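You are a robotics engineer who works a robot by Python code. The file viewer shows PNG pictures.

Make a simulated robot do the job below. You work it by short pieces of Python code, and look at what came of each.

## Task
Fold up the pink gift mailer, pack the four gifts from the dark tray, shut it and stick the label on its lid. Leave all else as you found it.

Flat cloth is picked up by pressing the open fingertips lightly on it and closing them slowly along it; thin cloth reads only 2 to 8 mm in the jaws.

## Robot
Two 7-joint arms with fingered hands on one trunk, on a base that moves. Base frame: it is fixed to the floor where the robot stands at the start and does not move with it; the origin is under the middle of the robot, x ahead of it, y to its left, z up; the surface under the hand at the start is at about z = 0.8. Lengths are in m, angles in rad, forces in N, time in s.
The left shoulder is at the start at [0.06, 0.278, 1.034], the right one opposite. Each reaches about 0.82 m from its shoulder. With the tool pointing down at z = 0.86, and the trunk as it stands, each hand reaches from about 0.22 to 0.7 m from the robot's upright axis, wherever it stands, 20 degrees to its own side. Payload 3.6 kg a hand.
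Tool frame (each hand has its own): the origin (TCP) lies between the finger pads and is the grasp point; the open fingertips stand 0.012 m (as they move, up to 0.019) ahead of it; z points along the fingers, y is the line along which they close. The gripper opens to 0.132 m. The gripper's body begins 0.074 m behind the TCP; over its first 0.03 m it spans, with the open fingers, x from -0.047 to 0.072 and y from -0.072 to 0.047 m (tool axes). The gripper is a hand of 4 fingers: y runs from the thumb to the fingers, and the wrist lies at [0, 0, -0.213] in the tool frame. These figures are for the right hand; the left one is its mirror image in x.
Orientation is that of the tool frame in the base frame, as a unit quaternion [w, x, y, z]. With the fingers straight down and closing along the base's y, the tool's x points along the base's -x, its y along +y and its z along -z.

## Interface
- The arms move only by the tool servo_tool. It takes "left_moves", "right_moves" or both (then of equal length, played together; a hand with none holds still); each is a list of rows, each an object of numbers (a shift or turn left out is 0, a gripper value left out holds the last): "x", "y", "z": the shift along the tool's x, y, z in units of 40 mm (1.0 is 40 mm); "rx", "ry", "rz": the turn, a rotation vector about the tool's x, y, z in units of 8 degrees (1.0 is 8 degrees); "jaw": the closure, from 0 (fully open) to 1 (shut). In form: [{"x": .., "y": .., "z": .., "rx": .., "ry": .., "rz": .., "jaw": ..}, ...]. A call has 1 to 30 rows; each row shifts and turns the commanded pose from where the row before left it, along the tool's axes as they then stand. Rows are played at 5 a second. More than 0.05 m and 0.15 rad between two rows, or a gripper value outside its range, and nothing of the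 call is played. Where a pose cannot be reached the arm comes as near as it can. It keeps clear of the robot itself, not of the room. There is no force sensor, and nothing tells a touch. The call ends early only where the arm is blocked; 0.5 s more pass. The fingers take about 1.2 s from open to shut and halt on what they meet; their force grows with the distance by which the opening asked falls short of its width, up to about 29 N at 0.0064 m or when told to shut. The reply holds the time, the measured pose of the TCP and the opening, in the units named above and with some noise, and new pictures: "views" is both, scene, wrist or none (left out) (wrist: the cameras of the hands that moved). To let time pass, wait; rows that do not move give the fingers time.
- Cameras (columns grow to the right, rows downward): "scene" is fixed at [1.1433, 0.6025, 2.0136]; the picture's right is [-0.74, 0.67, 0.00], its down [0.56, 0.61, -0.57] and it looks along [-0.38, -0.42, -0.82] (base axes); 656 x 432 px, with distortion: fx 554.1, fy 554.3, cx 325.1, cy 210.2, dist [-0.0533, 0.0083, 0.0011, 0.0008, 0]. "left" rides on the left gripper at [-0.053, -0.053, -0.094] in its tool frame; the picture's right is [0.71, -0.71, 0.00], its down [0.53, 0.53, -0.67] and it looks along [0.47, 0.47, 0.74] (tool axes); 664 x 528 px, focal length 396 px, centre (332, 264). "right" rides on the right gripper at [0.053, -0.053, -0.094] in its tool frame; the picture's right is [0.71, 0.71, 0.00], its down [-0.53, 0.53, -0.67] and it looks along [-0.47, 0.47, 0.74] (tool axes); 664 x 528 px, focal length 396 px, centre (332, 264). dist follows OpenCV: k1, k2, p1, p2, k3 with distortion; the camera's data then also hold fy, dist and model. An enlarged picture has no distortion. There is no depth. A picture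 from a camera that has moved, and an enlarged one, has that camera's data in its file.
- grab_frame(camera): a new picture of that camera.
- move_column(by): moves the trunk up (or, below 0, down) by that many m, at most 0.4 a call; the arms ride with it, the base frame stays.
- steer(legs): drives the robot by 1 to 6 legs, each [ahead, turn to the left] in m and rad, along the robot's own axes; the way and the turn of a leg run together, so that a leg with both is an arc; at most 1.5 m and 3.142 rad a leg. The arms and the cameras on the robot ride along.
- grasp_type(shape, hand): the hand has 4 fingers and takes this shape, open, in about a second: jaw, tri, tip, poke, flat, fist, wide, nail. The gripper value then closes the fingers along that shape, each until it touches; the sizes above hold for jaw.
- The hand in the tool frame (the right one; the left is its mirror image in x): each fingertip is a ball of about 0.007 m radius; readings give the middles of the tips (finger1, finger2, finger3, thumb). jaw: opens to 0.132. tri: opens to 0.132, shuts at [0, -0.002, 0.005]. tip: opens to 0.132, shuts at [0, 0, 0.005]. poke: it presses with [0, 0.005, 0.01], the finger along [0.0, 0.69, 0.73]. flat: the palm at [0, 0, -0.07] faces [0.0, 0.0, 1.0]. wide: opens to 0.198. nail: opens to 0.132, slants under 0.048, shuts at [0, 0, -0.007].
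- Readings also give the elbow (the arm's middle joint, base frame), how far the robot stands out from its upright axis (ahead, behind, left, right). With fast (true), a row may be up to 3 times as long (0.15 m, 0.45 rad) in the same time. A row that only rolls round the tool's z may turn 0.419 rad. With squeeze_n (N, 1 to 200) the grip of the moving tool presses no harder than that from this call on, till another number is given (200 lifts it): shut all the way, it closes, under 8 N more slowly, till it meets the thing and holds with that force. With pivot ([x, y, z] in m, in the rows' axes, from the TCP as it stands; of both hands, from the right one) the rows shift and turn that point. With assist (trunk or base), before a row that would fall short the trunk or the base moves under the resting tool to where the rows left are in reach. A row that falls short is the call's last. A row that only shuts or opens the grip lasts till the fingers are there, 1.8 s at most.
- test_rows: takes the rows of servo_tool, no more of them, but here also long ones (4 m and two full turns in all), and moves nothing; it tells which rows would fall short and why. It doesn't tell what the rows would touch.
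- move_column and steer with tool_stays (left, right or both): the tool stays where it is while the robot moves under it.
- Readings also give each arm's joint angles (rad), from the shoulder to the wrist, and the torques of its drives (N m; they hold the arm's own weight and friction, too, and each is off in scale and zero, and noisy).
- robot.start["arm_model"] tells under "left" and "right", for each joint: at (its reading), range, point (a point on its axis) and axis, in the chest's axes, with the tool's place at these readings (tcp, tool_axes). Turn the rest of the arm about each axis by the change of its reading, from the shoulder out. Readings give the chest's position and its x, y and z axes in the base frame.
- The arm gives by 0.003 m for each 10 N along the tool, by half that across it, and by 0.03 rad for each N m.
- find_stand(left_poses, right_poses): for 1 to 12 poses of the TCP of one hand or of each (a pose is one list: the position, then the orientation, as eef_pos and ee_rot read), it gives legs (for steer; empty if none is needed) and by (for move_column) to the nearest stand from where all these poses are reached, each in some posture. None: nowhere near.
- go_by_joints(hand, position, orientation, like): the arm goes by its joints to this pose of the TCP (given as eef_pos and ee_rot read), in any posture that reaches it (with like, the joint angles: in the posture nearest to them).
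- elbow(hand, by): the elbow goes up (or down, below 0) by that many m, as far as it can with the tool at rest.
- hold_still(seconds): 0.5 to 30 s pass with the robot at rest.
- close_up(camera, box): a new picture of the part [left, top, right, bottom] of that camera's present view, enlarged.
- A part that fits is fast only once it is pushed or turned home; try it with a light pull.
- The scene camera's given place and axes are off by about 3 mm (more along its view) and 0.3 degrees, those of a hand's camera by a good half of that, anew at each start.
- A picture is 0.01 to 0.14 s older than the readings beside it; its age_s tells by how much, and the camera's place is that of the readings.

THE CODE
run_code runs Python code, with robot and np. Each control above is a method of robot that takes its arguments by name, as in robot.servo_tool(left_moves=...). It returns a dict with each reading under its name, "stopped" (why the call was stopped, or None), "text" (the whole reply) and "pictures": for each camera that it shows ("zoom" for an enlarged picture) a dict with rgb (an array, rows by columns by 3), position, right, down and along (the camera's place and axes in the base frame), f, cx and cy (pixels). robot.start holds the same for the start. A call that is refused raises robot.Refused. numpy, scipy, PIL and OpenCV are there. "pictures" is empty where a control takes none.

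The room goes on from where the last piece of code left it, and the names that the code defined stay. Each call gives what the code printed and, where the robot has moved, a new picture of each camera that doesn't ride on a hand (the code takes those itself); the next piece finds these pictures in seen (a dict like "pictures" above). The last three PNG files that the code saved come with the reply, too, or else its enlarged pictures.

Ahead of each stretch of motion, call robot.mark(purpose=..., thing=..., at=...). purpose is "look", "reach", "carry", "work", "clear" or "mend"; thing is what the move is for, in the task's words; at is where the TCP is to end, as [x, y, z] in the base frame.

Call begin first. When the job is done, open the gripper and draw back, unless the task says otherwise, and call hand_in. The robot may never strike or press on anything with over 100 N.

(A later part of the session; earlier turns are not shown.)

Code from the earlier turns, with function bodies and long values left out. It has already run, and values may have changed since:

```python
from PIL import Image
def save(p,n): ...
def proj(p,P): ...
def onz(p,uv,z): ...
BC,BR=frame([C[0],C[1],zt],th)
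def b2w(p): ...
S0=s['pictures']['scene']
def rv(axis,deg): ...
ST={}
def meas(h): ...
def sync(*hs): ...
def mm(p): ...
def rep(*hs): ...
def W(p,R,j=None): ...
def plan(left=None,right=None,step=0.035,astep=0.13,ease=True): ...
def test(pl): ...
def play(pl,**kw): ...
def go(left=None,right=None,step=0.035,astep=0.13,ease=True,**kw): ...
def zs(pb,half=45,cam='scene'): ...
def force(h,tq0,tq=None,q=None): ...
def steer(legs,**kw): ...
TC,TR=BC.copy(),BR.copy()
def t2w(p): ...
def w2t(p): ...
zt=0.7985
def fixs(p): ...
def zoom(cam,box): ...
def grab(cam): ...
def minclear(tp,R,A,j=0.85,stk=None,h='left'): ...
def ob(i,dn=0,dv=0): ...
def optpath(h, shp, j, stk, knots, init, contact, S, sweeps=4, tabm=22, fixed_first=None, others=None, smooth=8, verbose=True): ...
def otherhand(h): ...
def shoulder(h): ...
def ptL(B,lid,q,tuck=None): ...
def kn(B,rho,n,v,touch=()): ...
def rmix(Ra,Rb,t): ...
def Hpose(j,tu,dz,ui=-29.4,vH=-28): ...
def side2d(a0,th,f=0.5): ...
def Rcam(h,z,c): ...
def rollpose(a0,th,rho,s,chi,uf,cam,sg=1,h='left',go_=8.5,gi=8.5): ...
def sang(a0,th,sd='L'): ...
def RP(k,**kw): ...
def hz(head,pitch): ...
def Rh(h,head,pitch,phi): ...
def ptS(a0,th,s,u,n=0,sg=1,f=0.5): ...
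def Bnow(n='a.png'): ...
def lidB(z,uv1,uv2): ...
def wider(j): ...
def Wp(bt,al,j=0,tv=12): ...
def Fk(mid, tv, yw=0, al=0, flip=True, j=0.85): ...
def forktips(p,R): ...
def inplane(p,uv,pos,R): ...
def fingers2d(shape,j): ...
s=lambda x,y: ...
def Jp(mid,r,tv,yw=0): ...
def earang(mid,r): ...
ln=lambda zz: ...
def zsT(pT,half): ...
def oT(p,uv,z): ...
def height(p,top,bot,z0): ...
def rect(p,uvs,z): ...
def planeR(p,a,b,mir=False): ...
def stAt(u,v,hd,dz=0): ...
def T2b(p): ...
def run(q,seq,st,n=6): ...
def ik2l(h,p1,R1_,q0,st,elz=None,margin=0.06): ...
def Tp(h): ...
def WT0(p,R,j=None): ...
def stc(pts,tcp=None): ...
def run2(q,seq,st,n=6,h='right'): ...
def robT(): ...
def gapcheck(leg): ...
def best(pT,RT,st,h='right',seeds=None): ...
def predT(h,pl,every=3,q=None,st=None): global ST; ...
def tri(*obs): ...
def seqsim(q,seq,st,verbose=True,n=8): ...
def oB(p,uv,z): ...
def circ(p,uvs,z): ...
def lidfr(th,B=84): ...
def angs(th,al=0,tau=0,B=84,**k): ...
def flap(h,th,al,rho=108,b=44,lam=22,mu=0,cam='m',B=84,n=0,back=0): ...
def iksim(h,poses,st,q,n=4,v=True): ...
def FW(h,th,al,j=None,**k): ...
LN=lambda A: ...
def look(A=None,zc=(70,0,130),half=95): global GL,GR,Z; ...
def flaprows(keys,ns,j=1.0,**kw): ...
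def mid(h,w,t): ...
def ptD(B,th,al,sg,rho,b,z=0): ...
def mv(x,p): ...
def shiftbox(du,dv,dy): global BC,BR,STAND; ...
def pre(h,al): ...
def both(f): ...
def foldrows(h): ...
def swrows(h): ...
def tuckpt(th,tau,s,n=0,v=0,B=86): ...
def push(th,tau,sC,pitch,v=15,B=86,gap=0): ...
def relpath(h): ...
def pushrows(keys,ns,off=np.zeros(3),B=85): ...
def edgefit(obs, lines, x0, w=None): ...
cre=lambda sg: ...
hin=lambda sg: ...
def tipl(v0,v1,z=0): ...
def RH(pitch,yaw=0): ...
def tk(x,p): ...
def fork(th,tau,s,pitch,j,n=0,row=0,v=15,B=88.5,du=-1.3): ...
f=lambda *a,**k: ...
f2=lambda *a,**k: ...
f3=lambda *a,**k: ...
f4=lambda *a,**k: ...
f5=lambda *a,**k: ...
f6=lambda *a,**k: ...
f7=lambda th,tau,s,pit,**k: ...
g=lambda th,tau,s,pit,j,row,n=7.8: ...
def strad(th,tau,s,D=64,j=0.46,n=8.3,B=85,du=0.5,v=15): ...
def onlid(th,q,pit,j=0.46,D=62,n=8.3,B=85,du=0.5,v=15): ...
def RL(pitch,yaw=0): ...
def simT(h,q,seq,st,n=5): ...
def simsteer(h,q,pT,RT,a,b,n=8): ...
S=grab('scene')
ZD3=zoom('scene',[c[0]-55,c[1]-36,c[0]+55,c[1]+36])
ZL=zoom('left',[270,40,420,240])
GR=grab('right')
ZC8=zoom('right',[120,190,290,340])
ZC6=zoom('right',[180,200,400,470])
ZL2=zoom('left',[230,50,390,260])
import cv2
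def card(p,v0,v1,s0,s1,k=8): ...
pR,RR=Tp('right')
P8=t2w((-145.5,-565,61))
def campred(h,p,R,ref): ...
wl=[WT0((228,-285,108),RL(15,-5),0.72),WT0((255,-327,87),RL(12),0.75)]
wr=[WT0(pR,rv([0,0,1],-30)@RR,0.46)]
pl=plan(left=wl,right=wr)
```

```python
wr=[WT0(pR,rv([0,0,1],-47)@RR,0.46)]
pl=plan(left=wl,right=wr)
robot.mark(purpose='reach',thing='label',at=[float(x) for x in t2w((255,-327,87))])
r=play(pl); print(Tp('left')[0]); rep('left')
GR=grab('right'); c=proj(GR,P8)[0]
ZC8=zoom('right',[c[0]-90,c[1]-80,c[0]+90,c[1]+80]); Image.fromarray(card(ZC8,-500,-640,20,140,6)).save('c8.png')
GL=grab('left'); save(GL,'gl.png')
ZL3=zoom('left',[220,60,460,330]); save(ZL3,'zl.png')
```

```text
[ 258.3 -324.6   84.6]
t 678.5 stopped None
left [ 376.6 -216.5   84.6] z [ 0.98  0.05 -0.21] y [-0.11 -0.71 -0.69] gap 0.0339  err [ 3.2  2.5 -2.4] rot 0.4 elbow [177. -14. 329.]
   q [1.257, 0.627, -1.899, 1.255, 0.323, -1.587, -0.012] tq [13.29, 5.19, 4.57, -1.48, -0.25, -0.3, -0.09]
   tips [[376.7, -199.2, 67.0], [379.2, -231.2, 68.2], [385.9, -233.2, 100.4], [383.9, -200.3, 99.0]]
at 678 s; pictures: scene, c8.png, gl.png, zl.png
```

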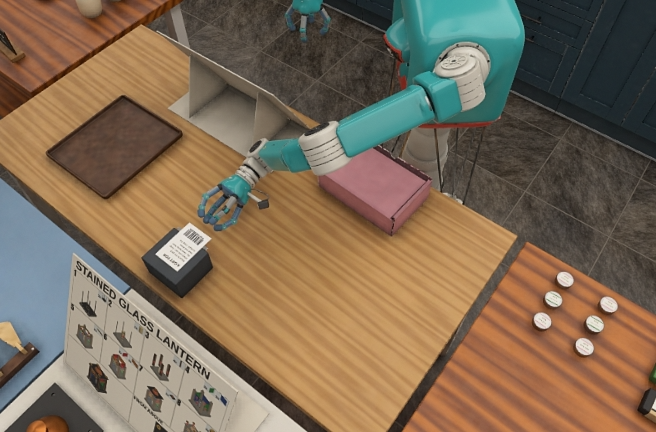

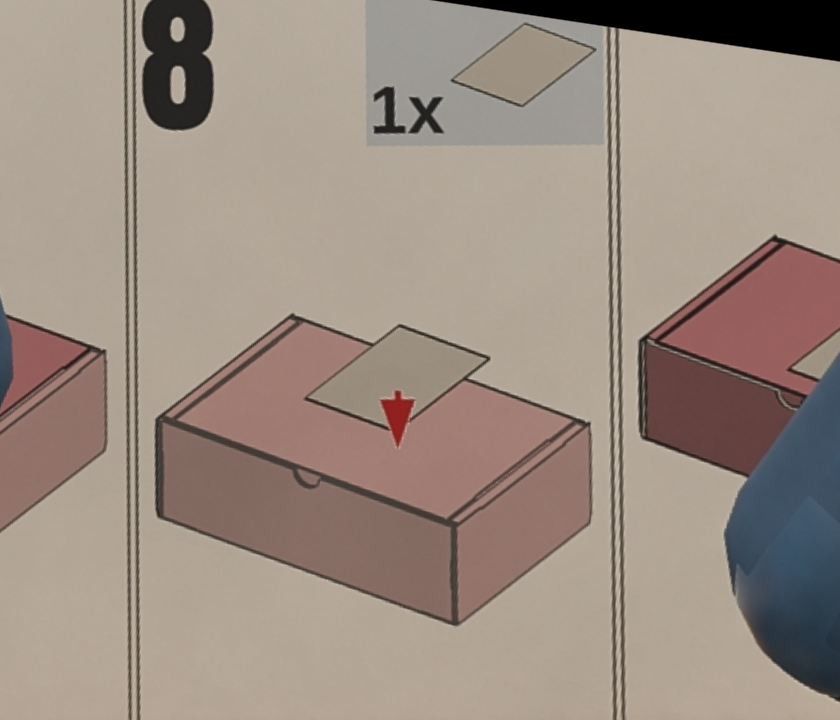

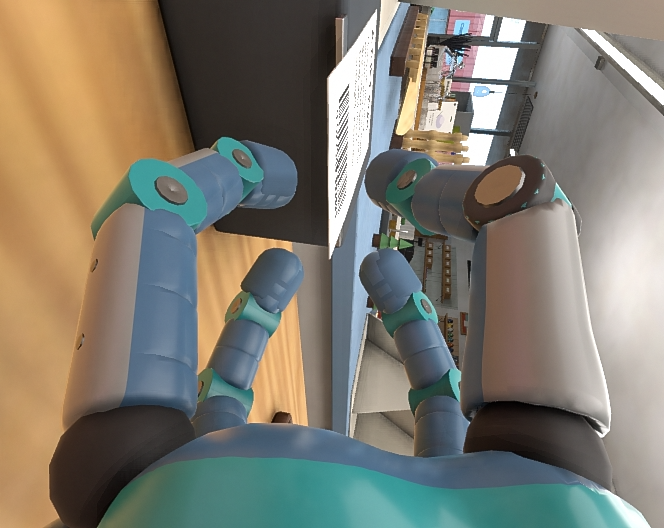

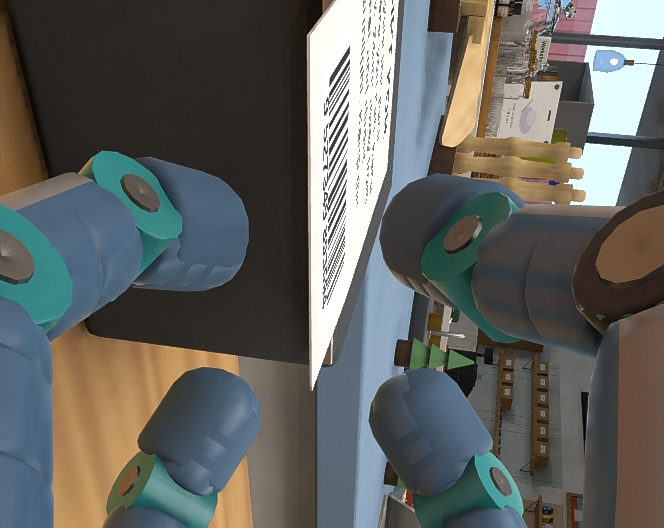

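```python
print(tri((ZL3,(308,33)),(ZD3,(497,173))),tri((ZL3,(312,390)),(ZD3,(367,80))))
print(tri((ZL3,(308,33)),(ZL,(298,342))),tri((ZL3,(312,390)),(ZL2,(316,492))))
robot.mark(purpose='reach',thing='label',at=[float(x) for x in t2w((301.5,-326.5,76))])
r=go(left=[WT0((299,-329,78.6),RL(12),0.8)],step=0.014)
print(Tp('left')[0]); rep('left')
def tipsT(h):
    p,R=meas(h); return np.array([(w2t(p+R@np.array(t))+[0,0,1]).round(1) for t in ST[h+'_fingertips']])
print(tipsT('left'))
GL=grab('left'); save(GL,'gl.png')
c=proj(S,t2w((320,-328,75)))[0]
def zT(pT,half=45):
    c=proj(S0,t2w(pT))[0]; hy=half*432/656
    return zoom('scene',[c[0]-half,c[1]-hy,c[0]+half,c[1]+hy])
Z=zT((330,-328,75),55); save(Z,'z.png')
```

```text
(array([ 294.9, -289.4,   75.9]), [0.7, 0.7]) (array([ 295.2, -364.9,   75.8]), [1.3, 1.3])
(array([ 295. , -289.9,   75.7]), [0.5, 0.5]) (array([ 295.1, -365.7,   75.9]), [0.8, 0.8])
[ 301.9 -327.9   78.1]
t 680.0 stopped None
left [ 420.2 -217.6   78.1] z [ 0.98  0.05 -0.21] y [-0.11 -0.71 -0.69] gap 0.0267  err [ 2.8  1.3 -0.5] rot 0.4 elbow [171. -16. 314.]
   q [1.227, 0.602, -1.892, 1.058, 0.309, -1.426, -0.054] tq [13.33, 5.87, 3.67, -1.72, -0.3, -0.34, -0.04]
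   tips [[421.5, -203.5, 64.0], [423.7, -231.8, 63.3], [428.7, -231.8, 90.6], [427.9, -202.4, 91.6]]
[[ 303.9 -313.8   64. ]
 [ 304.6 -342.2   63.3]
 [ 309.7 -342.5   90.6]
 [ 310.3 -313.1   91.6]]
at 680 s; pictures: scene, gl.png, z.png
```

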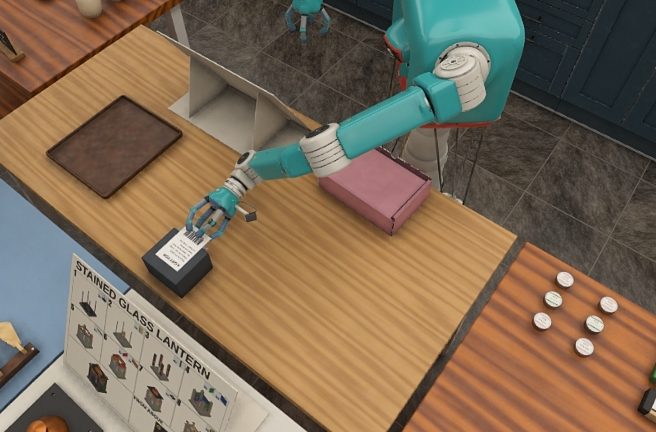

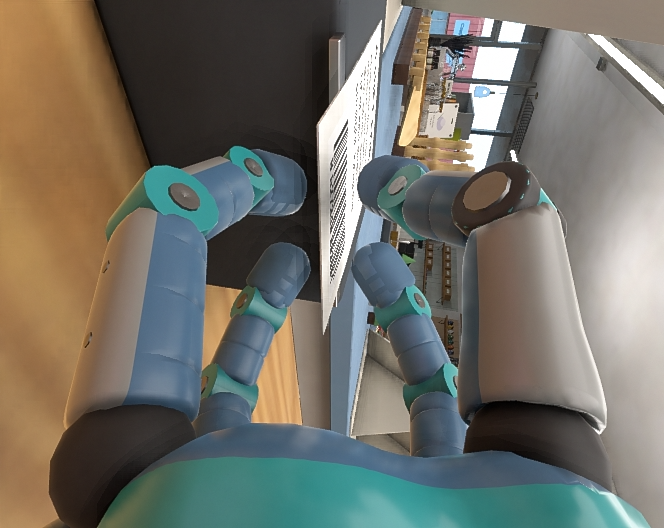

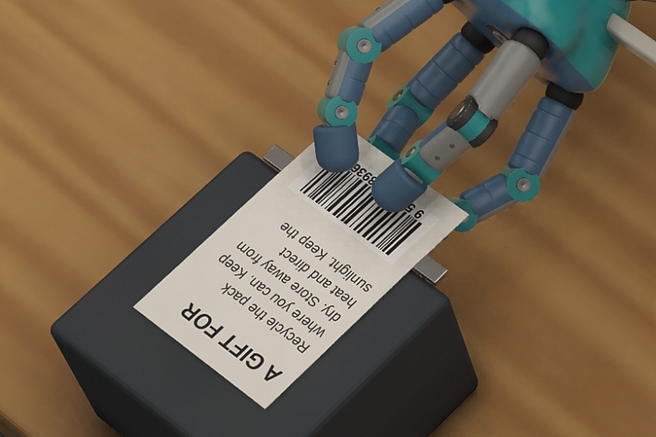

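```python
robot.mark(purpose='reach',thing='label',at=[float(x) for x in t2w((301.5,-327.5,77))])
r=play({'left':[WT0((299,-329,77.8),RL(12),0.9),WT0((299,-329,77.8),RL(12),1.0),WT0((299,-329,77.8),RL(12),1.0)]},squeeze_n=22)
print(Tp('left')[0]); rep('left'); print(tipsT('left'))
TQ0=ST['left_joint torques']
GL=grab('left'); ZL4=zoom('left',[232,20,432,340]); save(ZL4,'gl.png')
Z=zT((330,-328,75),55); save(Z,'z.png')
```

```text
[ 302.5 -329.2   79.6]
t 681.5 stopped None
left [ 420.9 -218.9   79.6] z [ 0.98  0.05 -0.2 ] y [-0.11 -0.72 -0.69] gap 0.014  err [ 3.5 -0.   1.8] rot 0.4 elbow [171. -16. 314.]
   q [1.227, 0.6, -1.892, 1.054, 0.304, -1.428, -0.051] tq [11.11, 5.37, 3.07, -0.39, 0.3, 0.05, -0.04]
   tips [[420.8, -215.0, 76.0], [420.7, -223.2, 76.1], [424.0, -224.2, 84.1], [422.6, -214.7, 83.9]]
[[ 302.6 -325.3   76. ]
 [ 302.1 -333.4   76.1]
 [ 305.4 -334.6   84.1]
 [ 304.4 -325.1   83.9]]
at 682 s; pictures: scene, gl.png, z.png
```

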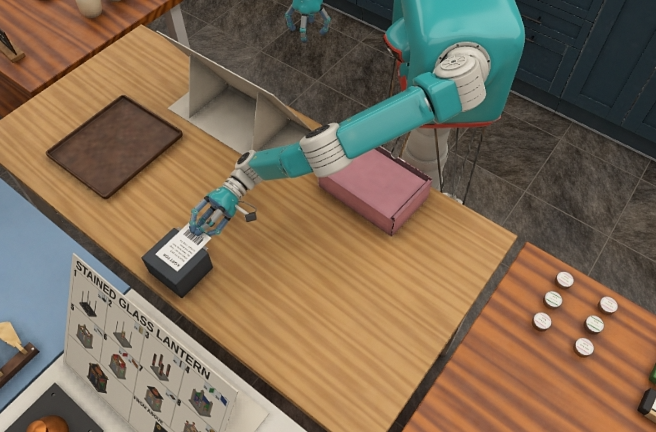

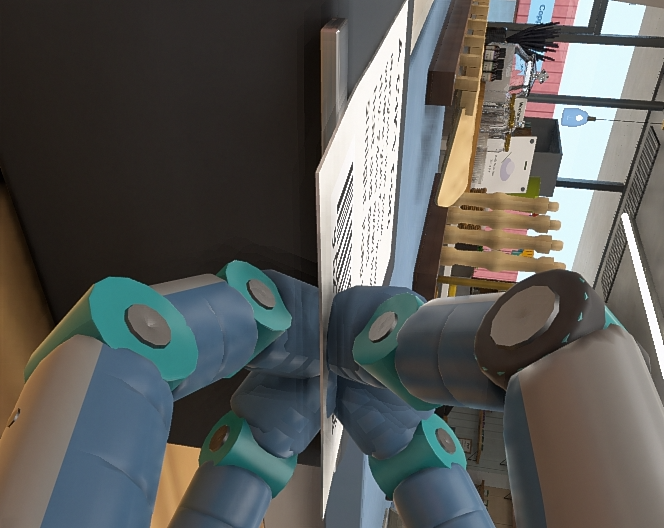

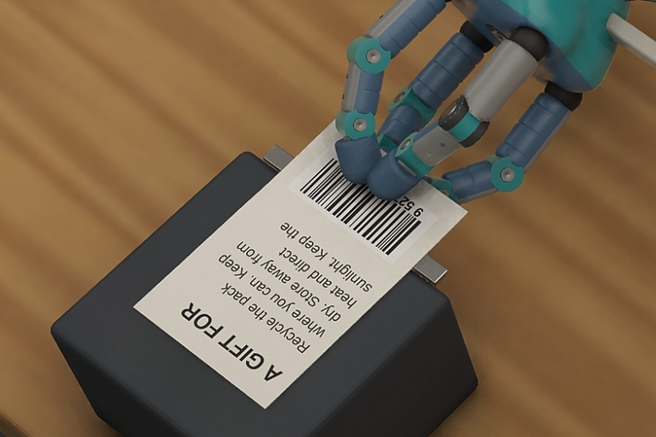

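```python
off=np.array([-3,-1,0.5])
robot.mark(purpose='work',thing='label',at=[float(x) for x in t2w((317,-328,108))])
r=go(left=[WT0(np.array((307,-328,93))+off,RL(24),1.0),WT0(np.array((317,-328,108))+off,RL(34),1.0)],step=0.007,astep=0.08,ease=False)
print(Tp('left')[0]); rep('left'); print(tipsT('left')); print('F',force('left',TQ0))
GL=grab('left'); save(GL,'gl.png')
Z=zT((330,-328,75),55); save(Z,'z.png')
```

```text
[ 315.9 -329.1  109.4]
t 683.2 stopped None
left [ 434.3 -218.1  109.4] z [ 0.83  0.04 -0.56] y [-0.36 -0.72 -0.59] gap 0.0139  err [1.9 0.  0.9] rot 0.4 elbow [198.  17. 377.]
   q [1.347, 0.803, -1.765, 1.199, 0.663, -1.222, -0.349] tq [13.74, 6.01, 4.58, -1.55, -0.31, -0.22, 0.02]
   tips [[432.8, -214.3, 106.1], [432.7, -222.4, 106.3], [439.3, -222.9, 112.2], [437.9, -213.5, 112.3]]
[[ 314.6 -325.2  106.1]
 [ 314.2 -333.3  106.3]
 [ 320.7 -334.1  112.2]
 [ 319.7 -324.6  112.3]]
F [ 0.3 -0.5  4.3]
at 683 s; pictures: scene, gl.png, z.png
```

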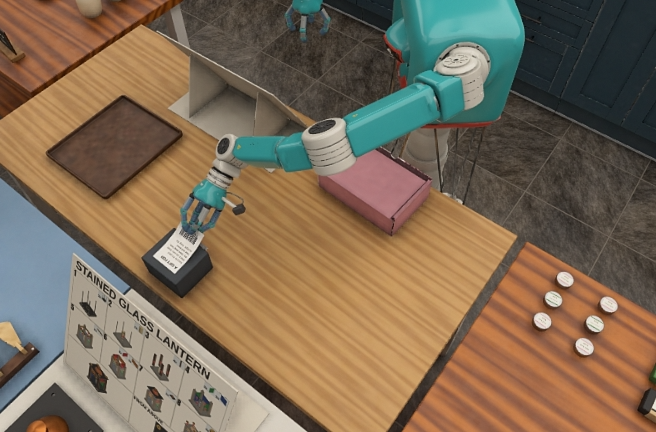

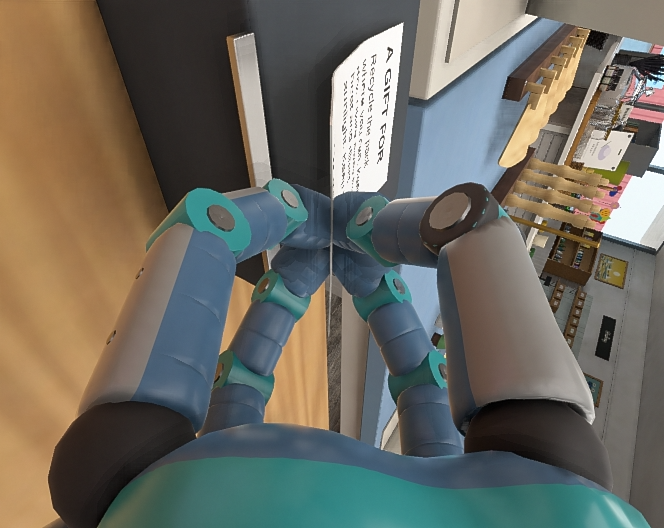

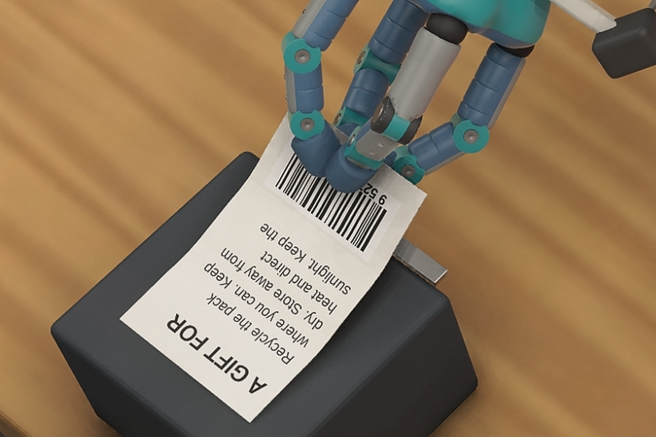

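```python
robot.mark(purpose='carry',thing='label',at=[float(x) for x in t2w((205,-235,195))])
wl=[WT0((312,-328,150),RL(30),1.0),WT0((275,-300,185),RL(24,-1),1.0),WT0((205,-235,195),RL(20,-3),1.0)]
pl=plan(left=wl,step=0.022); test(pl); predT('left',pl)
r=play(pl)
print(Tp('left')[0]); rep('left'); print(tipsT('left'))
GL=grab('left'); save(GL,'gl.png')
Z=zT((270,-260,150),75); save(Z,'z.png')
```

```text
left 11 rows: every row is in reach
0 [ 314. -329.  118.] elbow [ 95. -82. 380.] q [ 1.36  0.82 -1.77  1.23  0.65 -1.25 -0.33] err 0 stand 169 tcp-stand 343
3 [ 293. -314.  167.] elbow [104. -62. 411.] q [ 1.44  0.92 -1.8   1.48  0.57 -1.42 -0.25] err 0 stand 138 tcp-stand 338
6 [ 251. -277.  188.] elbow [111. -36. 427.] q [ 1.46  1.02 -1.83  1.79  0.49 -1.61 -0.13] err 0 stand 115 tcp-stand 300
9 [ 210. -240.  193.] elbow [115. -16. 432.] q [ 1.46  1.08 -1.87  2.03  0.43 -1.77 -0.04] err 0 stand 127 tcp-stand 274
10 [ 205. -235.  194.] elbow [115. -14. 432.] q [ 1.46  1.09 -1.88  2.06  0.42 -1.79 -0.03] err 0 stand 130 tcp-stand 271
[ 206.2 -236.5  194.4]
t 685.9 stopped None
left [ 320.1 -131.   194.4] z [ 0.94  0.   -0.34] y [-0.24 -0.71 -0.67] gap 0.013  err [ 1.2 -1.4 -0.6] rot 0.3 elbow [218.  83. 436.]
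   q [1.477, 1.08, -1.892, 2.051, 0.433, -1.785, -0.017] tq [10.37, 5.17, 5.04, -0.06, -0.26, -0.39, -0.1]
   tips [[319.7, -127.1, 190.9], [319.2, -135.3, 191.0], [324.1, -136.0, 198.3], [323.2, -126.5, 198.1]]
[[ 205.9 -232.6  190.9]
 [ 205.  -240.7  191. ]
 [ 209.9 -241.7  198.3]
 [ 209.4 -232.1  198.1]]
at 686 s; pictures: scene, gl.png, z.png
```

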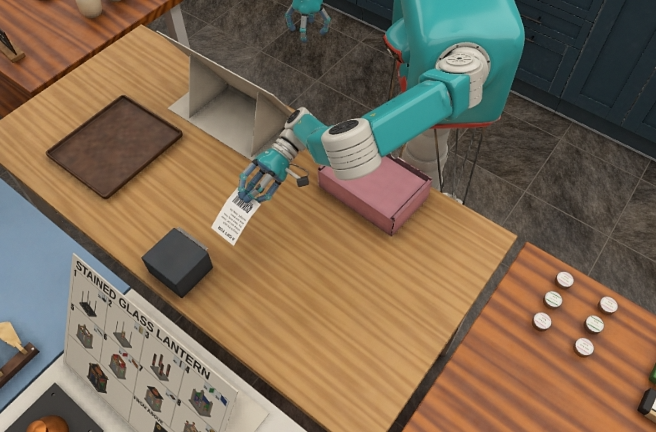

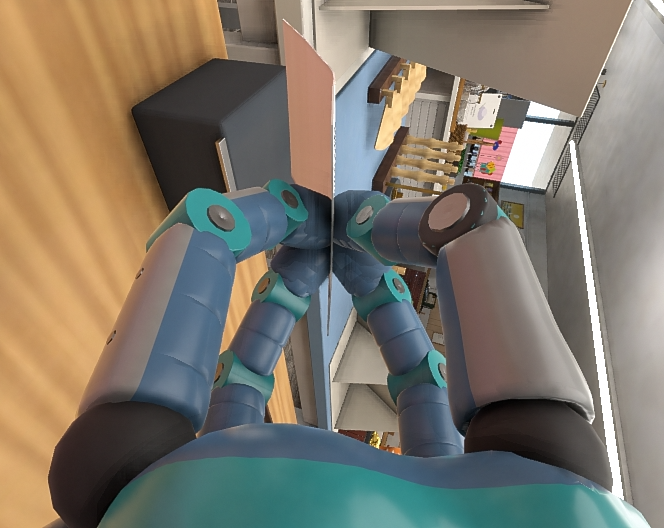

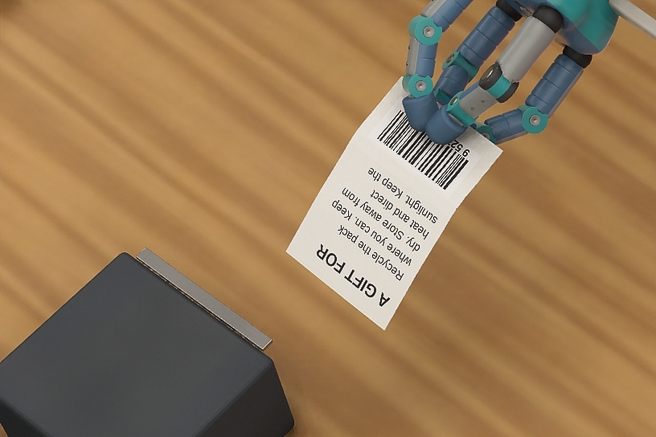

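```python
ZLB=zoom('left',[220,0,440,360]); save(ZLB,'zl.png')
FLc,e=tri((GL,(283,18)),(Z,(384,330))); print('farL',FLc,e)
NLc,e=tri((GL,(333,128)),(Z,(502,149))); print('nearL?',NLc,e)
print([ (j['range']) for j in robot.start['arm_model']['left']['joints']] if 'joints' in robot.start['arm_model']['left'] else robot.start['arm_model']['left'])
q0=np.array(ST['left_joint angles']); a0=robT()
def bT(p): return w2t(b2w(np.array(p,float)/1000))
print(bT((8.5,-12,80)),bT((-41,-12,98)))
hold2=(140,-150,185); Rh=RL(20,-3)
q=simT('left',q0,[('hold2',hold2,Rh)],ST)
for b in [(-451,-139,0),(-450,-132,-10)]:
  q1,st=simsteer('left',q,hold2,Rh,a0,b)
  for back in (80,130):
    h=np.radians(b[2]); st=stAt(b[0]-back*np.cos(h),b[1]-back*np.sin(h),b[2]); print('STAND',b,back)
    simT('left',q1,[('over',bT((-30,-12,160)),RL(20,-2.8)),('lay',bT((-41,-12,98)),RL(22,-2.8)),('out',bT((-90,-12,110)),RL(22,-2.8))],st)
```

```text
farL [ 298.6 -199.8  139.7] [0.8, 0.8]
nearL? [ 201.6 -196.9  197.5] [0.8, 0.8]
{'at': [1.2788, 1.17583, -0.6257, 2.04273, -1.35822, 1.97851, -0.39375], 'range': [[-1.15192, 2.96706], [-0.40143, 2.56563], [-2.56563, 2.56563], [0.03491, 2.51327], [-2.86234, 2.86234], [-2.00713, 2.00713], [-3.00197, 3.00197]], 'point': [[0.0188, 0.2145, 0.0014], [0.038, 0.2783, 0.0151], [0.0954, 0.3521, 0.0199], [0.2487, 0.5083, 0.046], [0.3022, 0.4433, 0.0936], [0.3634, 0.2773, 0.1775], [0.3687, 0.2773, 0.1228]], 'axis': [[0.0003, -0.9553, -0.2956], [0.287, -0.283, 0.9152], [-0.6132, -0.7883, -0.0515], [0.4285, -0.2771, -0.86], [-0.3124, 0.8477, -0.4287], [0.9191, 0.3837, 0.0891], [-0.0965, 0.0, 0.9953]], 'slides': [False, False, False, False, False, False, False], 'tcp': [0.3839, 0.2773, -0.0344], 'tool_axes': [[-0.9953, -0.0001, -0.0965], [-0.0001, 1.0, -0.0001], [0.0965, 0.0, -0.9953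]]}
[ -99.3 -102.4   79. ] [-148.7 -100.    97. ]
  hold2 [ 1.56  1.1  -2.17  2.41  0.43 -1.98  0.3 ] err 0 elbow [113. -10. 451.] wrist [ -60. -140.  258.] stand 143
  steer [ 1.56  0.3  -1.75  1.53  0.27 -1.34 -0.36] 0.0 elbow [-97. 115. 390.]
STAND (-451, -139, 0) 80
  over [ 1.57  0.24 -1.94  2.18  0.27 -1.98  0.01] err 0 elbow [-180.   99.  382.] wrist [-338.  -91.  232.] stand 253
  lay [ 1.46  0.16 -2.04  2.06  0.21 -1.94  0.07] err 0 elbow [-188.   90.  339.] wrist [-346.  -90.  177.] stand 348
  out [ 1.72 -0.08 -2.17  2.16  0.56 -1.98  0.48] err 0 elbow [-209.   -0.  393.] wrist [-395.  -88.  189.] stand 355
STAND (-451, -139, 0) 130
  over [ 1.48  0.35 -1.84  2.08  0.16 -1.83 -0.17] err 0 elbow [-228.  141.  367.] wrist [-338.  -91.  232.] stand 272
  lay [ 1.38  0.28 -1.93  1.97  0.09 -1.79 -0.12] err 0 elbow [-237.  132.  326.] wrist [-346.  -90.  177.] stand 348
  out [ 1.35  0.24 -1.93  2.1   0.09 -1.97 -0.1 ] err 0 elbow [-240.  121.  316.] wrist [-395.  -88.  189.] stand 355
  steer [ 1.6   0.46 -1.85  1.72  0.33 -1.47 -0.21] 0.0 elbow [-48. 103. 415.]
STAND (-450, -132, -10) 80
  over [ 1.79  0.13 -2.09  2.22  0.64 -1.98  0.44] err 0 elbow [-160.    9.  437.] wrist [-338.  -91.  232.] stand 262
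  lay [ 1.66  0.04 -2.19  2.1   0.58 -1.95  0.48] err 0 elbow [-166.   -2.  386.] wrist [-346.  -90.  177.] stand 348
  out [ 1.78 -0.15 -2.19  2.18  0.82 -1.98  0.71] err 0 elbow [-203.  -57.  404.] wrist [-395.  -88.  189.] stand 350
STAND (-450, -132, -10) 130
  over [ 1.51  0.36 -1.89  2.13  0.29 -1.98 -0.01] err 0 elbow [-181.  105.  377.] wrist [-338.  -91.  232.] stand 286
  lay [ 1.4   0.29 -1.98  2.02  0.23 -1.94  0.04] err 0 elbow [-190.   96.  334.] wrist [-346.  -90.  177.] stand 348
  out [ 1.65  0.07 -2.14  2.12  0.57 -1.98  0.43] err 0 elbow [-211.   14.  388.] wrist [-395.  -88.  189.] stand 355
at 686 s; pictures: zl.png
```

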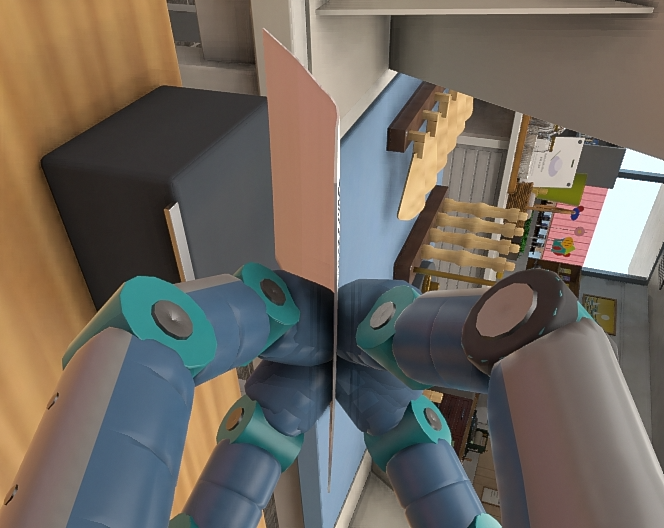

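```python
pR,RR=Tp('right'); qr=np.array(ST['right_joint angles'])
Rp0=TR.T@BR@np.array([[0,0,0],[0,0,0],[0,0,0.]])
def Rpress(camdir): return Rcam('right',np.array([0,0,-1.]),rv([0,0,1],-2.8)@np.array(camdir,float))
cam=RR@np.array([.707,-.707,0]); print('cam dir now',cam.round(2),np.degrees(np.arctan2(cam[1],cam[0])))
hold2=(150,-140,185); Rh=RL(20,-14)
q=simT('left',q0,[('hold2',hold2,Rh)],ST)
piv=np.array(a0[:2])+42*np.array([np.cos(np.radians(a0[2])),np.sin(np.radians(a0[2]))]); print(piv)
rp=np.array([*(piv+335*np.array([np.cos(np.radians(-80)),np.sin(np.radians(-80))])),290]); Rrp=rv([0,0,1],-15)@RR
qr1=simT('right',qr,[('park',rp,Rrp)],ST); print(rp)
b=(piv[0]-42,piv[1],0)
q1,st=simsteer('left',q,hold2,Rh,a0,b)
for s in [(-581,-139,0),(-590,-143,4),(-600,-155,8)]:
    st=stAt(*s); print('STAND',s)
    simT('left',q1,[('over',bT((-30,-12,160)),RL(20,-2.8)),('lay',bT((-41,-12,98)),RL(22,-2.8)),('out',bT((-72,-12,106)),RL(22,-2.8))],st)
    simT('right',qr1,[('wait',bT((20,-130,200)),Rpress((-1,0,0))),('press',bT((42,-12,90)),Rpress((-1,0,0))),('press2',bT((-22,-12,88)),Rpress((-1,0,0)))],st)
    simT('right',qr1,[('wait',bT((20,-130,200)),Rpress((0,-1,0))),('press',bT((42,-12,90)),Rpress((0,-1,0)))],st)
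```

```text
cam dir now [-0.95  0.32 -0.01] 161.39656755508912
  hold2 [ 1.52  1.28 -2.24  2.48  0.09 -1.84  0.14] err 0 elbow [116.  48. 454.] wrist [-44. -92. 258.] stand 153
[-409.57175166 -139.51478131]
  park [ 1.9   1.1  -1.5   2.22  1.95 -1.38  0.37] err 0 elbow [-604. -597.  549.] wrist [-350. -466.  503.] stand 355
[-351.39961215 -469.42537857  290.        ]
  steer [ 1.59  0.42 -1.82  1.6   0.16 -1.11 -0.33] 0.0 elbow [-96. 151. 408.]
STAND (-581, -139, 0)
  over [ 1.49  0.35 -1.85  2.08  0.16 -1.83 -0.17] err 0 elbow [-228.  140.  368.] wrist [-338.  -91.  232.] stand 298
  lay [ 1.38  0.28 -1.94  1.97  0.09 -1.79 -0.11] err 0 elbow [-237.  131.  328.] wrist [-346.  -90.  177.] stand 348
  out [ 1.37  0.26 -1.94  2.06  0.1  -1.91 -0.1 ] err 0 elbow [-238.  125.  322.] wrist [-377.  -89.  185.] stand 352
  wait [ 1.74  0.62 -1.62  1.47  1.84 -1.31  0.4 ] err 0 elbow [-236. -464.  478.] wrist [ -94. -221.  412.] stand 199
  press [ 1.59  0.09 -1.65  0.81  1.79 -1.26  0.26] err 0 elbow [-240. -320.  383.] wrist [ -66. -104.  302.] stand 181
  press2 [ 1.63  0.2  -1.69  1.22  1.73 -1.18  0.56] err 0 elbow [-231. -351.  404.] wrist [-130. -101.  300.] stand 189
  wait [ 1.67  0.62 -1.51  1.47  1.76 -1.39 -1.15] err 0 elbow [-234. -470.  459.] wrist [ -94. -221.  412.] stand 195
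  press [ 1.55  0.09 -1.56  0.81  1.7  -1.3  -1.3 ] err 0 elbow [-240. -324.  374.] wrist [ -66. -104.  302.] stand 174
STAND (-590, -143, 4)
  over [ 1.51  0.32 -1.84  2.01  0.15 -1.73 -0.2 ] err 0 elbow [-257.  149.  373.] wrist [-338.  -91.  232.] stand 320
  lay [ 1.4   0.25 -1.93  1.91  0.08 -1.7  -0.15] err 0 elbow [-264.  140.  332.] wrist [-346.  -90.  177.] stand 348
  out [ 1.4   0.24 -1.93  2.    0.08 -1.81 -0.14] err 0 elbow [-265.  136.  328.] wrist [-377.  -89.  185.] stand 352
  wait [ 1.73  0.7  -1.63  1.52  1.83 -1.3   0.44] err 0 elbow [-227. -468.  481.] wrist [ -94. -221.  412.] stand 199
  press [ 1.58  0.18 -1.66  0.89  1.79 -1.25  0.31] err 0 elbow [-227. -328.  388.] wrist [ -66. -104.  302.] stand 177
  press2 [ 1.62  0.28 -1.7   1.27  1.73 -1.17  0.6 ] err 0 elbow [-220. -354.  408.] wrist [-130. -101.  300.] stand 183
  wait [ 1.65  0.7  -1.52  1.52  1.76 -1.38 -1.11] err 0 elbow [-225. -474.  461.] wrist [ -94. -221.  412.] stand 194
  press [ 1.54  0.18 -1.57  0.89  1.69 -1.29 -1.25] err 0 elbow [-227. -332.  378.] wrist [ -66. -104.  302.] stand 171
STAND (-600, -155, 8)
  over [ 1.52  0.31 -1.84  1.96  0.14 -1.63 -0.23] err 0 elbow [-287.  155.  377.] wrist [-338.  -91.  232.] stand 336
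  lay [ 1.42  0.24 -1.92  1.86  0.06 -1.6  -0.18] err 0 elbow [-293.  146.  336.] wrist [-346.  -90.  177.] stand 348
  out [ 1.41  0.24 -1.93  1.96  0.06 -1.71 -0.17] err 0 elbow [-294.  145.  334.] wrist [-377.  -89.  185.] stand 352
  wait [ 1.72  0.76 -1.64  1.55  1.83 -1.3   0.47] err 0 elbow [-218. -472.  482.] wrist [ -94. -221.  412.] stand 198
  press [ 1.57  0.24 -1.67  0.92  1.79 -1.24  0.35] err 0 elbow [-219. -333.  390.] wrist [ -66. -104.  302.] stand 174
  press2 [ 1.61  0.33 -1.7   1.28  1.73 -1.17  0.63] err 0 elbow [-213. -356.  409.] wrist [-130. -101.  300.] stand 179
  wait [ 1.63  0.76 -1.51  1.55  1.75 -1.39 -1.08] err 0 elbow [-216. -479.  460.] wrist [ -94. -221.  412.] stand 193
  press [ 1.52  0.25 -1.56  0.92  1.68 -1.29 -1.21] err 0 elbow [-219. -338.  377.] wrist [ -66. -104.  302.] stand 166
at 686 s; pictures: none, as the robot has not moved
```

```python
hold2=(155,-150,185); Rh=RL(20,-12)
wl=[WT0(hold2,Rh,1.0)]; wr=[WT0(rp,rv([0,0,1],35)@RR,0.6)]
pl=plan(left=wl,right=wr,step=0.025); test(pl); predT('left',pl); predT('right',pl)
robot.mark(purpose='carry',thing='label',at=[float(x) for x in t2w(hold2)])
r=play(pl); print(Tp('left')[0],Tp('right')[0],ST['left_joint angles'])
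if not r['stopped']:
    r=steer([[0,0.87]],tool_stays='left'); print(r['stopped'],robT(),Tp('left')[0],Tp('right')[0],ST['left_joint angles'])
```

```text
left 7 rows: every row is in reach
right 7 rows: every row is in reach
0 [ 200. -227.  193.] elbow [115.  -9. 436.] q [ 1.47  1.1  -1.91  2.1   0.41 -1.79 -0.01] err 0 stand 139 tcp-stand 271
3 [ 174. -181.  188.] elbow [118.  28. 438.] q [ 1.45  1.22 -1.99  2.31  0.26 -1.83  0.04] err 0 stand 199 tcp-stand 275
6 [ 155. -150.  184.] elbow [118.  53. 437.] q [ 1.42  1.29 -2.07  2.44  0.12 -1.85  0.06] err 0 stand 242 tcp-stand 284
6 [ 155. -150.  184.] elbow [118.  53. 437.] q [ 1.42  1.29 -2.07  2.44  0.12 -1.85  0.06] err 0 stand 242 tcp-stand 284
0 [-336. -491.  221.] elbow [-587. -612.  508.] q [ 1.74  1.03 -1.57  2.17  1.75 -1.3   0.05] err 0 stand 350 tcp-stand 245
3 [-345. -478.  262.] elbow [-599. -606.  526.] q [ 1.8   1.08 -1.49  2.21  1.85 -1.37 -0.26] err 0 stand 379 tcp-stand 273
6 [-351. -469.  289.] elbow [-606. -603.  536.] q [ 1.83  1.1  -1.43  2.23  1.92 -1.41 -0.48] err 0 stand 401 tcp-stand 292
6 [-351. -469.  289.] elbow [-606. -603.  536.] q [ 1.83  1.1  -1.43  2.23  1.92 -1.41 -0.48] err 0 stand 401 tcp-stand 292
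[ 153.5 -149.6  182.7] [-350.2 -469.2  287. ] [1.4, 1.279, -2.058, 2.438, 0.124, -1.864, 0.059]
None (np.float64(-435.5), np.float64(-153.9), np.float64(-1.6)) [ 155.6 -161.5  183.4] [-102.1 -282.3  286.4] [1.585, 0.433, -1.824, 1.67, 0.178, -1.199, -0.316]
at 696 s; pictures: scene
```

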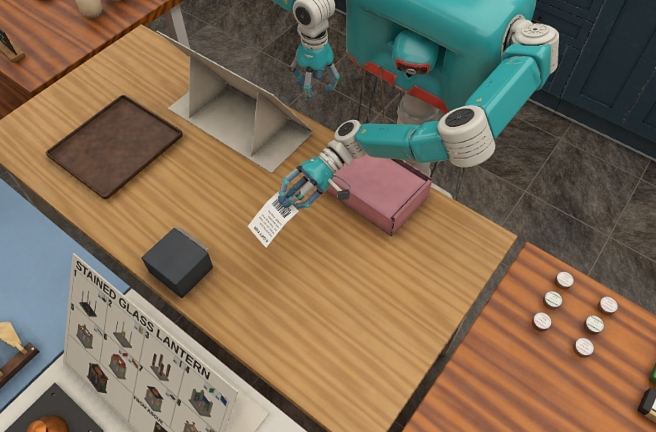

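```python
robot.mark(purpose='carry',thing='label',at=[float(x) for x in t2w((-10,-95,184))])
r=steer([[-0.16,0.13]]); sync(); print(r['stopped'],robT(),Tp('left')[0],Tp('right')[0],ST['left_joint angles'])
rep()
GL=grab('left'); save(GL,'gl.png'); GR=grab('right'); save(GR,'gr.png')
Z=zT((-20,-100,120),85); save(Z,'z.png')
```

```text
None (np.float64(-588.3), np.float64(-159.5), np.float64(5.8)) [ -3.2 -92.2 183.3] [-243.9 -245.4  286.3] [1.583, 0.433, -1.824, 1.669, 0.178, -1.199, -0.316]
t 697.7 stopped None
left [104.    2.9 183.3] z [ 0.94 -0.04 -0.35] y [-0.28 -0.69 -0.67] gap 0.0127  err [0. 0. 0.] rot 0.0 elbow [-173.  250.  410.]
   q [1.583, 0.433, -1.824, 1.669, 0.178, -1.199, -0.316] tq [13.01, 5.83, 6.34, -0.44, -0.31, -0.29, -0.08]
   tips [[103.7, 6.8, 179.8], [102.9, -1.3, 179.9], [107.8, -2.3, 187.2], [107.3, 7.3, 187.0]]
right [-128.9 -161.9  286.3] z [ 0.01 -0.   -1.  ] y [-0.51  0.86 -0.01] gap 0.053  err [0. 0. 0.] rot 0.0 elbow [-119. -449.  541.]
   q [1.862, 0.937, -1.429, 2.157, 1.915, -1.398, -0.386] tq [9.4, 3.59, 7.2, -1.45, 0.05, -0.11, 0.02]
   tips [[-157.0, -179.2, 281.0], [-145.6, -133.6, 281.0], [-100.3, -144.6, 280.9], [-112.2, -190.7, 282.1]]
at 698 s; pictures: scene, gl.png, gr.png, z.png
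```

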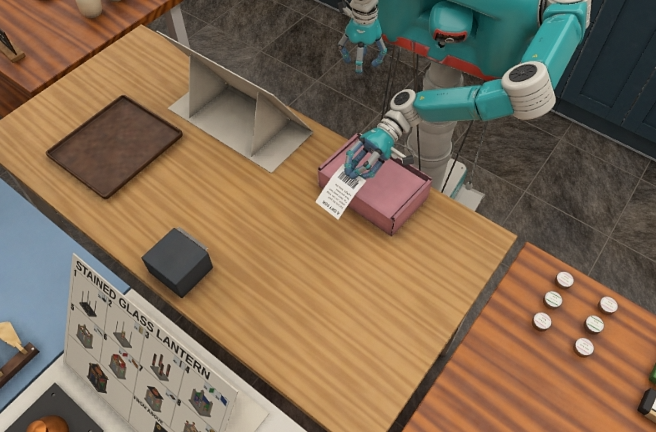

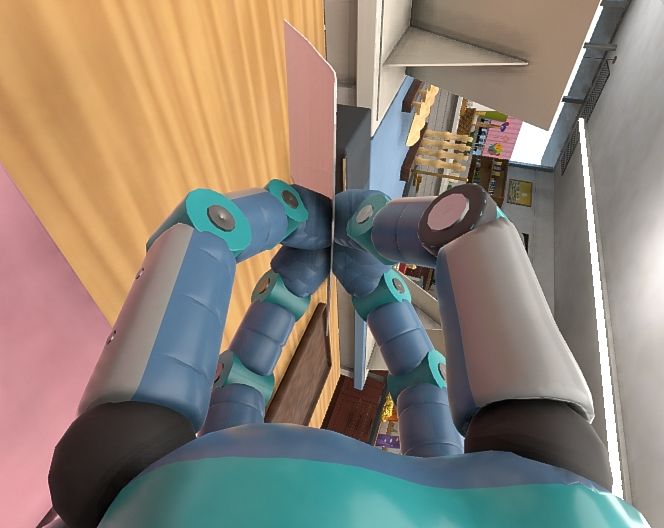

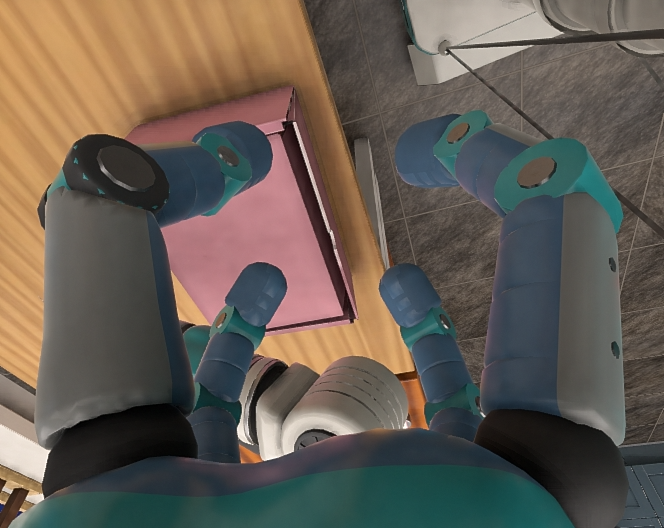

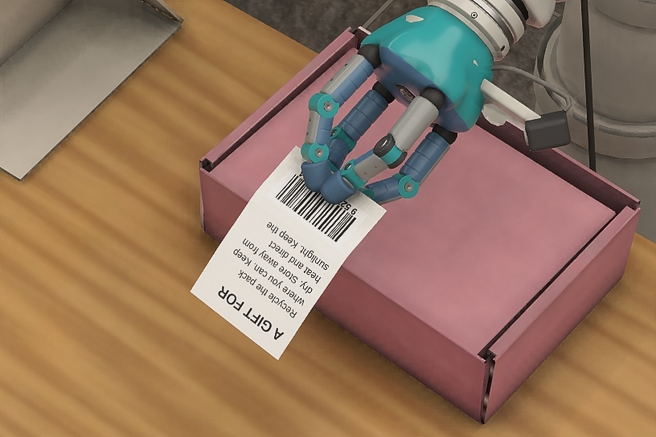

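```python
def oBx(p,uv,z): return mm(onz(p,uv,zt+z/1000))
FLc,e=tri((GL,(285,20)),(Z,(278,359))); print('farL',mm(t2w(FLc-[0,0,1])),e)
zf=FLc[2]
for n,uv,z in [('farL',(278,359),zf),('farR',(191,292),zf),('nearL',(386,209),186.5),('nearR',(298,146),186.5)]: print(n,oBx(Z,uv,z))
for n,uv,z in [('lidBL',(484,352),82),('lidFL',(617,209),77),('lidBR',(214,171),82)]: print(n,oBx(Z,uv,z))
print('hand yaw in box',np.degrees(np.arctan2(*(BR.T@meas('left')[1][:,2])[[1,0]])))
RP=Rcam('right',np.array([0,0,-1.]),np.array([0,-1.,0]))
wl=[W((30,-6,172),RL(20,-1.5),1.0),W((-22,-13,144),RL(20,-1),1.0)]
wr=[W((-30,-165,255),rmix(BR.T@meas('right')[1],RP,0.6),0.6),W((35,-125,190),RP,0.6)]
pl=plan(left=wl,right=wr,step=0.022); test(pl); predT('left',pl); predT('right',pl)
```

```text
farL [195.8  38.9 128.4] [0.3, 0.3]
farL [195.9  39.3 128.4]
farR [193.1 -34.2 128.4]
nearL [ 99.6  42.4 186.5]
nearR [ 96.7 -29.6 186.5]
lidBL [ 81.6 116.1  82. ]
lidFL [-72.4 112.4  77. ]
lidBR [  83.4 -111.2   82. ]
hand yaw in box -2.623585907485049
left 12 rows: every row is in reach
right 12 rows: every row is in reach
0 [-10. -93. 181.] elbow [-265.  166.  407.] q [ 1.58  0.43 -1.83  1.68  0.17 -1.22 -0.31] err 0 stand 314 tcp-stand 264
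3 [-47. -95. 176.] elbow [-266.  166.  403.] q [ 1.56  0.42 -1.83  1.8   0.16 -1.35 -0.28] err 0 stand 326 tcp-stand 256
6 [-84. -98. 167.] elbow [-265.  162.  393.] q [ 1.54  0.4  -1.85  1.9   0.13 -1.49 -0.24] err 0 stand 339 tcp-stand 252
9 [-118. -101.  149.] elbow [-266.  153.  375.] q [ 1.5   0.36 -1.88  1.96  0.1  -1.6  -0.21] err 0 stand 349 tcp-stand 250
11 [-130. -102.  143.] elbow [-267.  150.  368.] q [ 1.48  0.34 -1.89  1.98  0.09 -1.64 -0.19] err 0 stand 352 tcp-stand 250
0 [-235. -246.  282.] elbow [-247. -532.  535.] q [ 1.84  0.93 -1.44  2.12  1.9  -1.4  -0.43] err 0 stand 318 tcp-stand 214
3 [-180. -251.  265.] elbow [-239. -532.  515.] q [ 1.78  0.91 -1.47  1.95  1.85 -1.41 -0.69] err 0 stand 275 tcp-stand 164
6 [-131. -245.  240.] elbow [-227. -516.  493.] q [ 1.72  0.84 -1.5   1.75  1.8  -1.41 -0.9 ] err 0 stand 233 tcp-stand 129
9 [ -92. -224.  202.] elbow [-213. -482.  465.] q [ 1.66  0.71 -1.52  1.53  1.76 -1.38 -1.05] err 0 stand 194 tcp-stand 128
11 [ -78. -217.  189.] elbow [-210. -469.  455.] q [ 1.64  0.66 -1.53  1.45  1.75 -1.37 -1.12] err 0 stand 182 tcp-stand 134
at 698 s; pictures: scene
```

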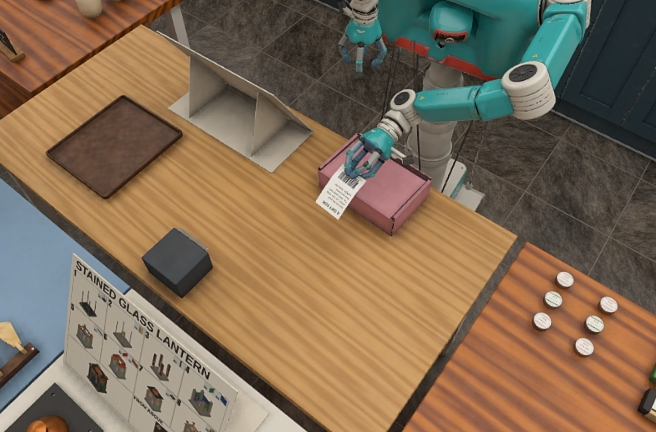

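```python
wl=[W((30,-6,172),RL(20,-1),1.0),W((-27,-13,144),RL(20,0),1.0)]
pl=plan(left=wl,right=wr,step=0.022)
robot.mark(purpose='carry',thing='label',at=[float(x) for x in W((-27,-13,144),RL(20))[0]])
r=play(pl); rep()
GL=grab('left'); save(GL,'gl.png'); GR=grab('right'); save(GR,'gr.png')
Z=zs((5,-10,90),65); save(Z,'z.png')
```

```text
t 701.4 stopped None
left [-27.8 -12.9 145.6] z [ 0.94 -0.   -0.34] y [-0.24 -0.7  -0.67] gap 0.0126  err [-0.8  0.1  1.6] rot 0.3 elbow [-171.  230.  369.]
   q [1.484, 0.333, -1.878, 2.004, 0.096, -1.686, -0.197] tq [10.31, 4.23, 5.3, 0.93, -0.38, -0.26, 0.0]
   tips [[-28.3, -9.0, 142.1], [-28.8, -17.1, 142.2], [-23.9, -17.9, 149.5], [-24.8, -8.4, 149.3]]
right [  32.7 -126.7  189.4] z [-0.  0. -1.] y [-0.7   0.71  0.  ] gap 0.053  err [-2.3 -1.7 -0.6] rot 0.3 elbow [ -82. -387.  457.]
   q [1.635, 0.667, -1.511, 1.468, 1.744, -1.384, -1.101] tq [11.64, 4.55, 7.52, -0.42, -0.05, 0.02, 0.04]
   tips [[9.6, -150.3, 184.5], [9.5, -103.4, 184.5], [56.1, -102.9, 183.6], [55.9, -150.6, 184.8]]
at 701 s; pictures: scene, gl.png, gr.png, z.png
```

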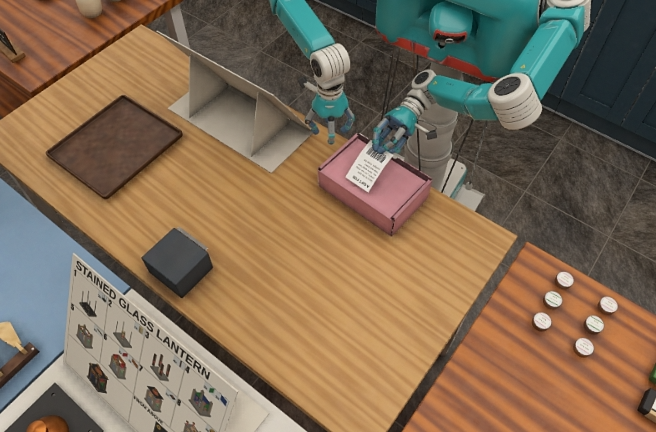

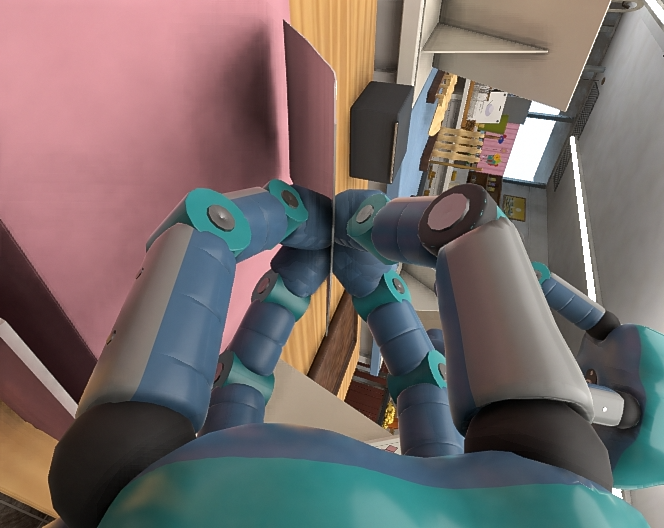

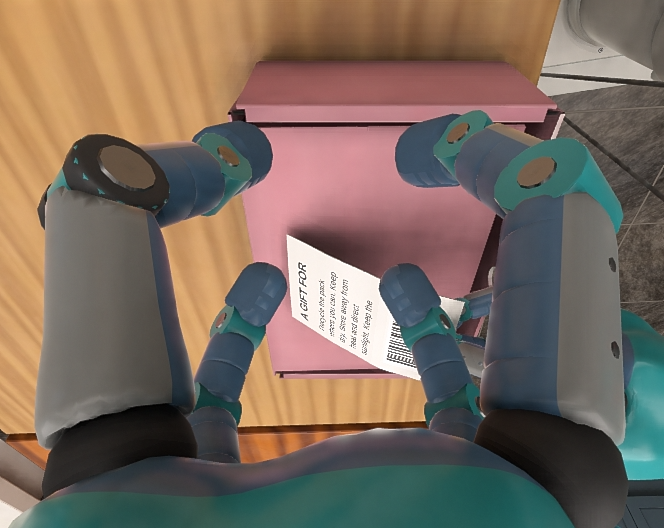

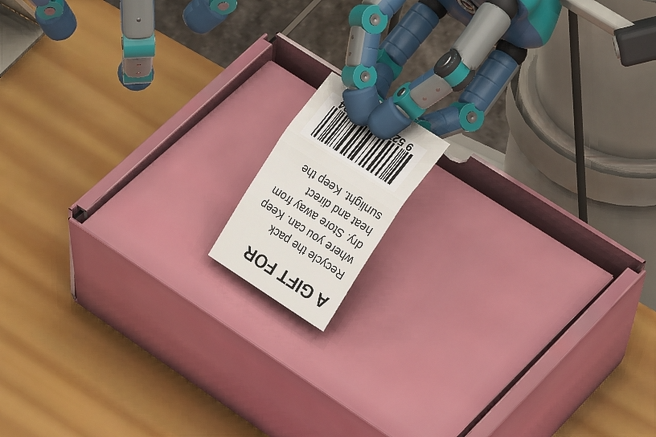

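```python
def triB(*o):
    X,e=tri(*o); return mm(t2w(X-[0,0,1])),e
print('farR',triB((GR,(287,234)),(Z,(208,254))),'farL',triB((GR,(292,317)),(Z,(323,332)),(GL,(285,20))))
TQL=ST['left_joint torques']
wl=[W((-27,-13,134),RL(20),1.0),W((-32.5,-13,120),RL(21),1.0),W((-36.5,-13,106),RL(25),1.0),W((-38.5,-13,95.5),RL(30),1.0)]
pl=plan(left=wl,step=0.007,astep=0.06); test(pl)
robot.mark(purpose='carry',thing='label',at=[float(x) for x in wl[-1][0]])
r=play(pl); rep('left'); print(force('left',TQL))
GL=grab('left'); save(GL,'gl.png'); GR=grab('right'); save(GR,'gr.png')
Z=zs((5,-10,90),65); save(Z,'z.png')
```

```text
farR (array([ 61.5, -48.9,  86.2]), [0.0, 0.0]) farL (array([63.6, 27.5, 89.2]), [0.4, 0.1, 0.4])
left 10 rows: every row is in reach
t 703.9 stopped None
left [-36.9 -11.4  97.1] z [ 0.87 -0.   -0.5 ] y [-0.35 -0.7  -0.62] gap 0.0126  err [1.6 1.6 1.6] rot 0.3 elbow [-173.  233.  350.]
   q [1.428, 0.332, -1.873, 1.96, 0.195, -1.571, -0.216] tq [10.9, 3.73, 5.5, 1.49, -0.2, -0.29, -0.03]
   tips [[-38.0, -7.5, 93.7], [-38.5, -15.7, 93.9], [-32.4, -16.5, 100.2], [-33.3, -6.9, 100.2]]
[-2.1  0.2  1.3]
at 704 s; pictures: scene, gl.png, gr.png, z.png
```

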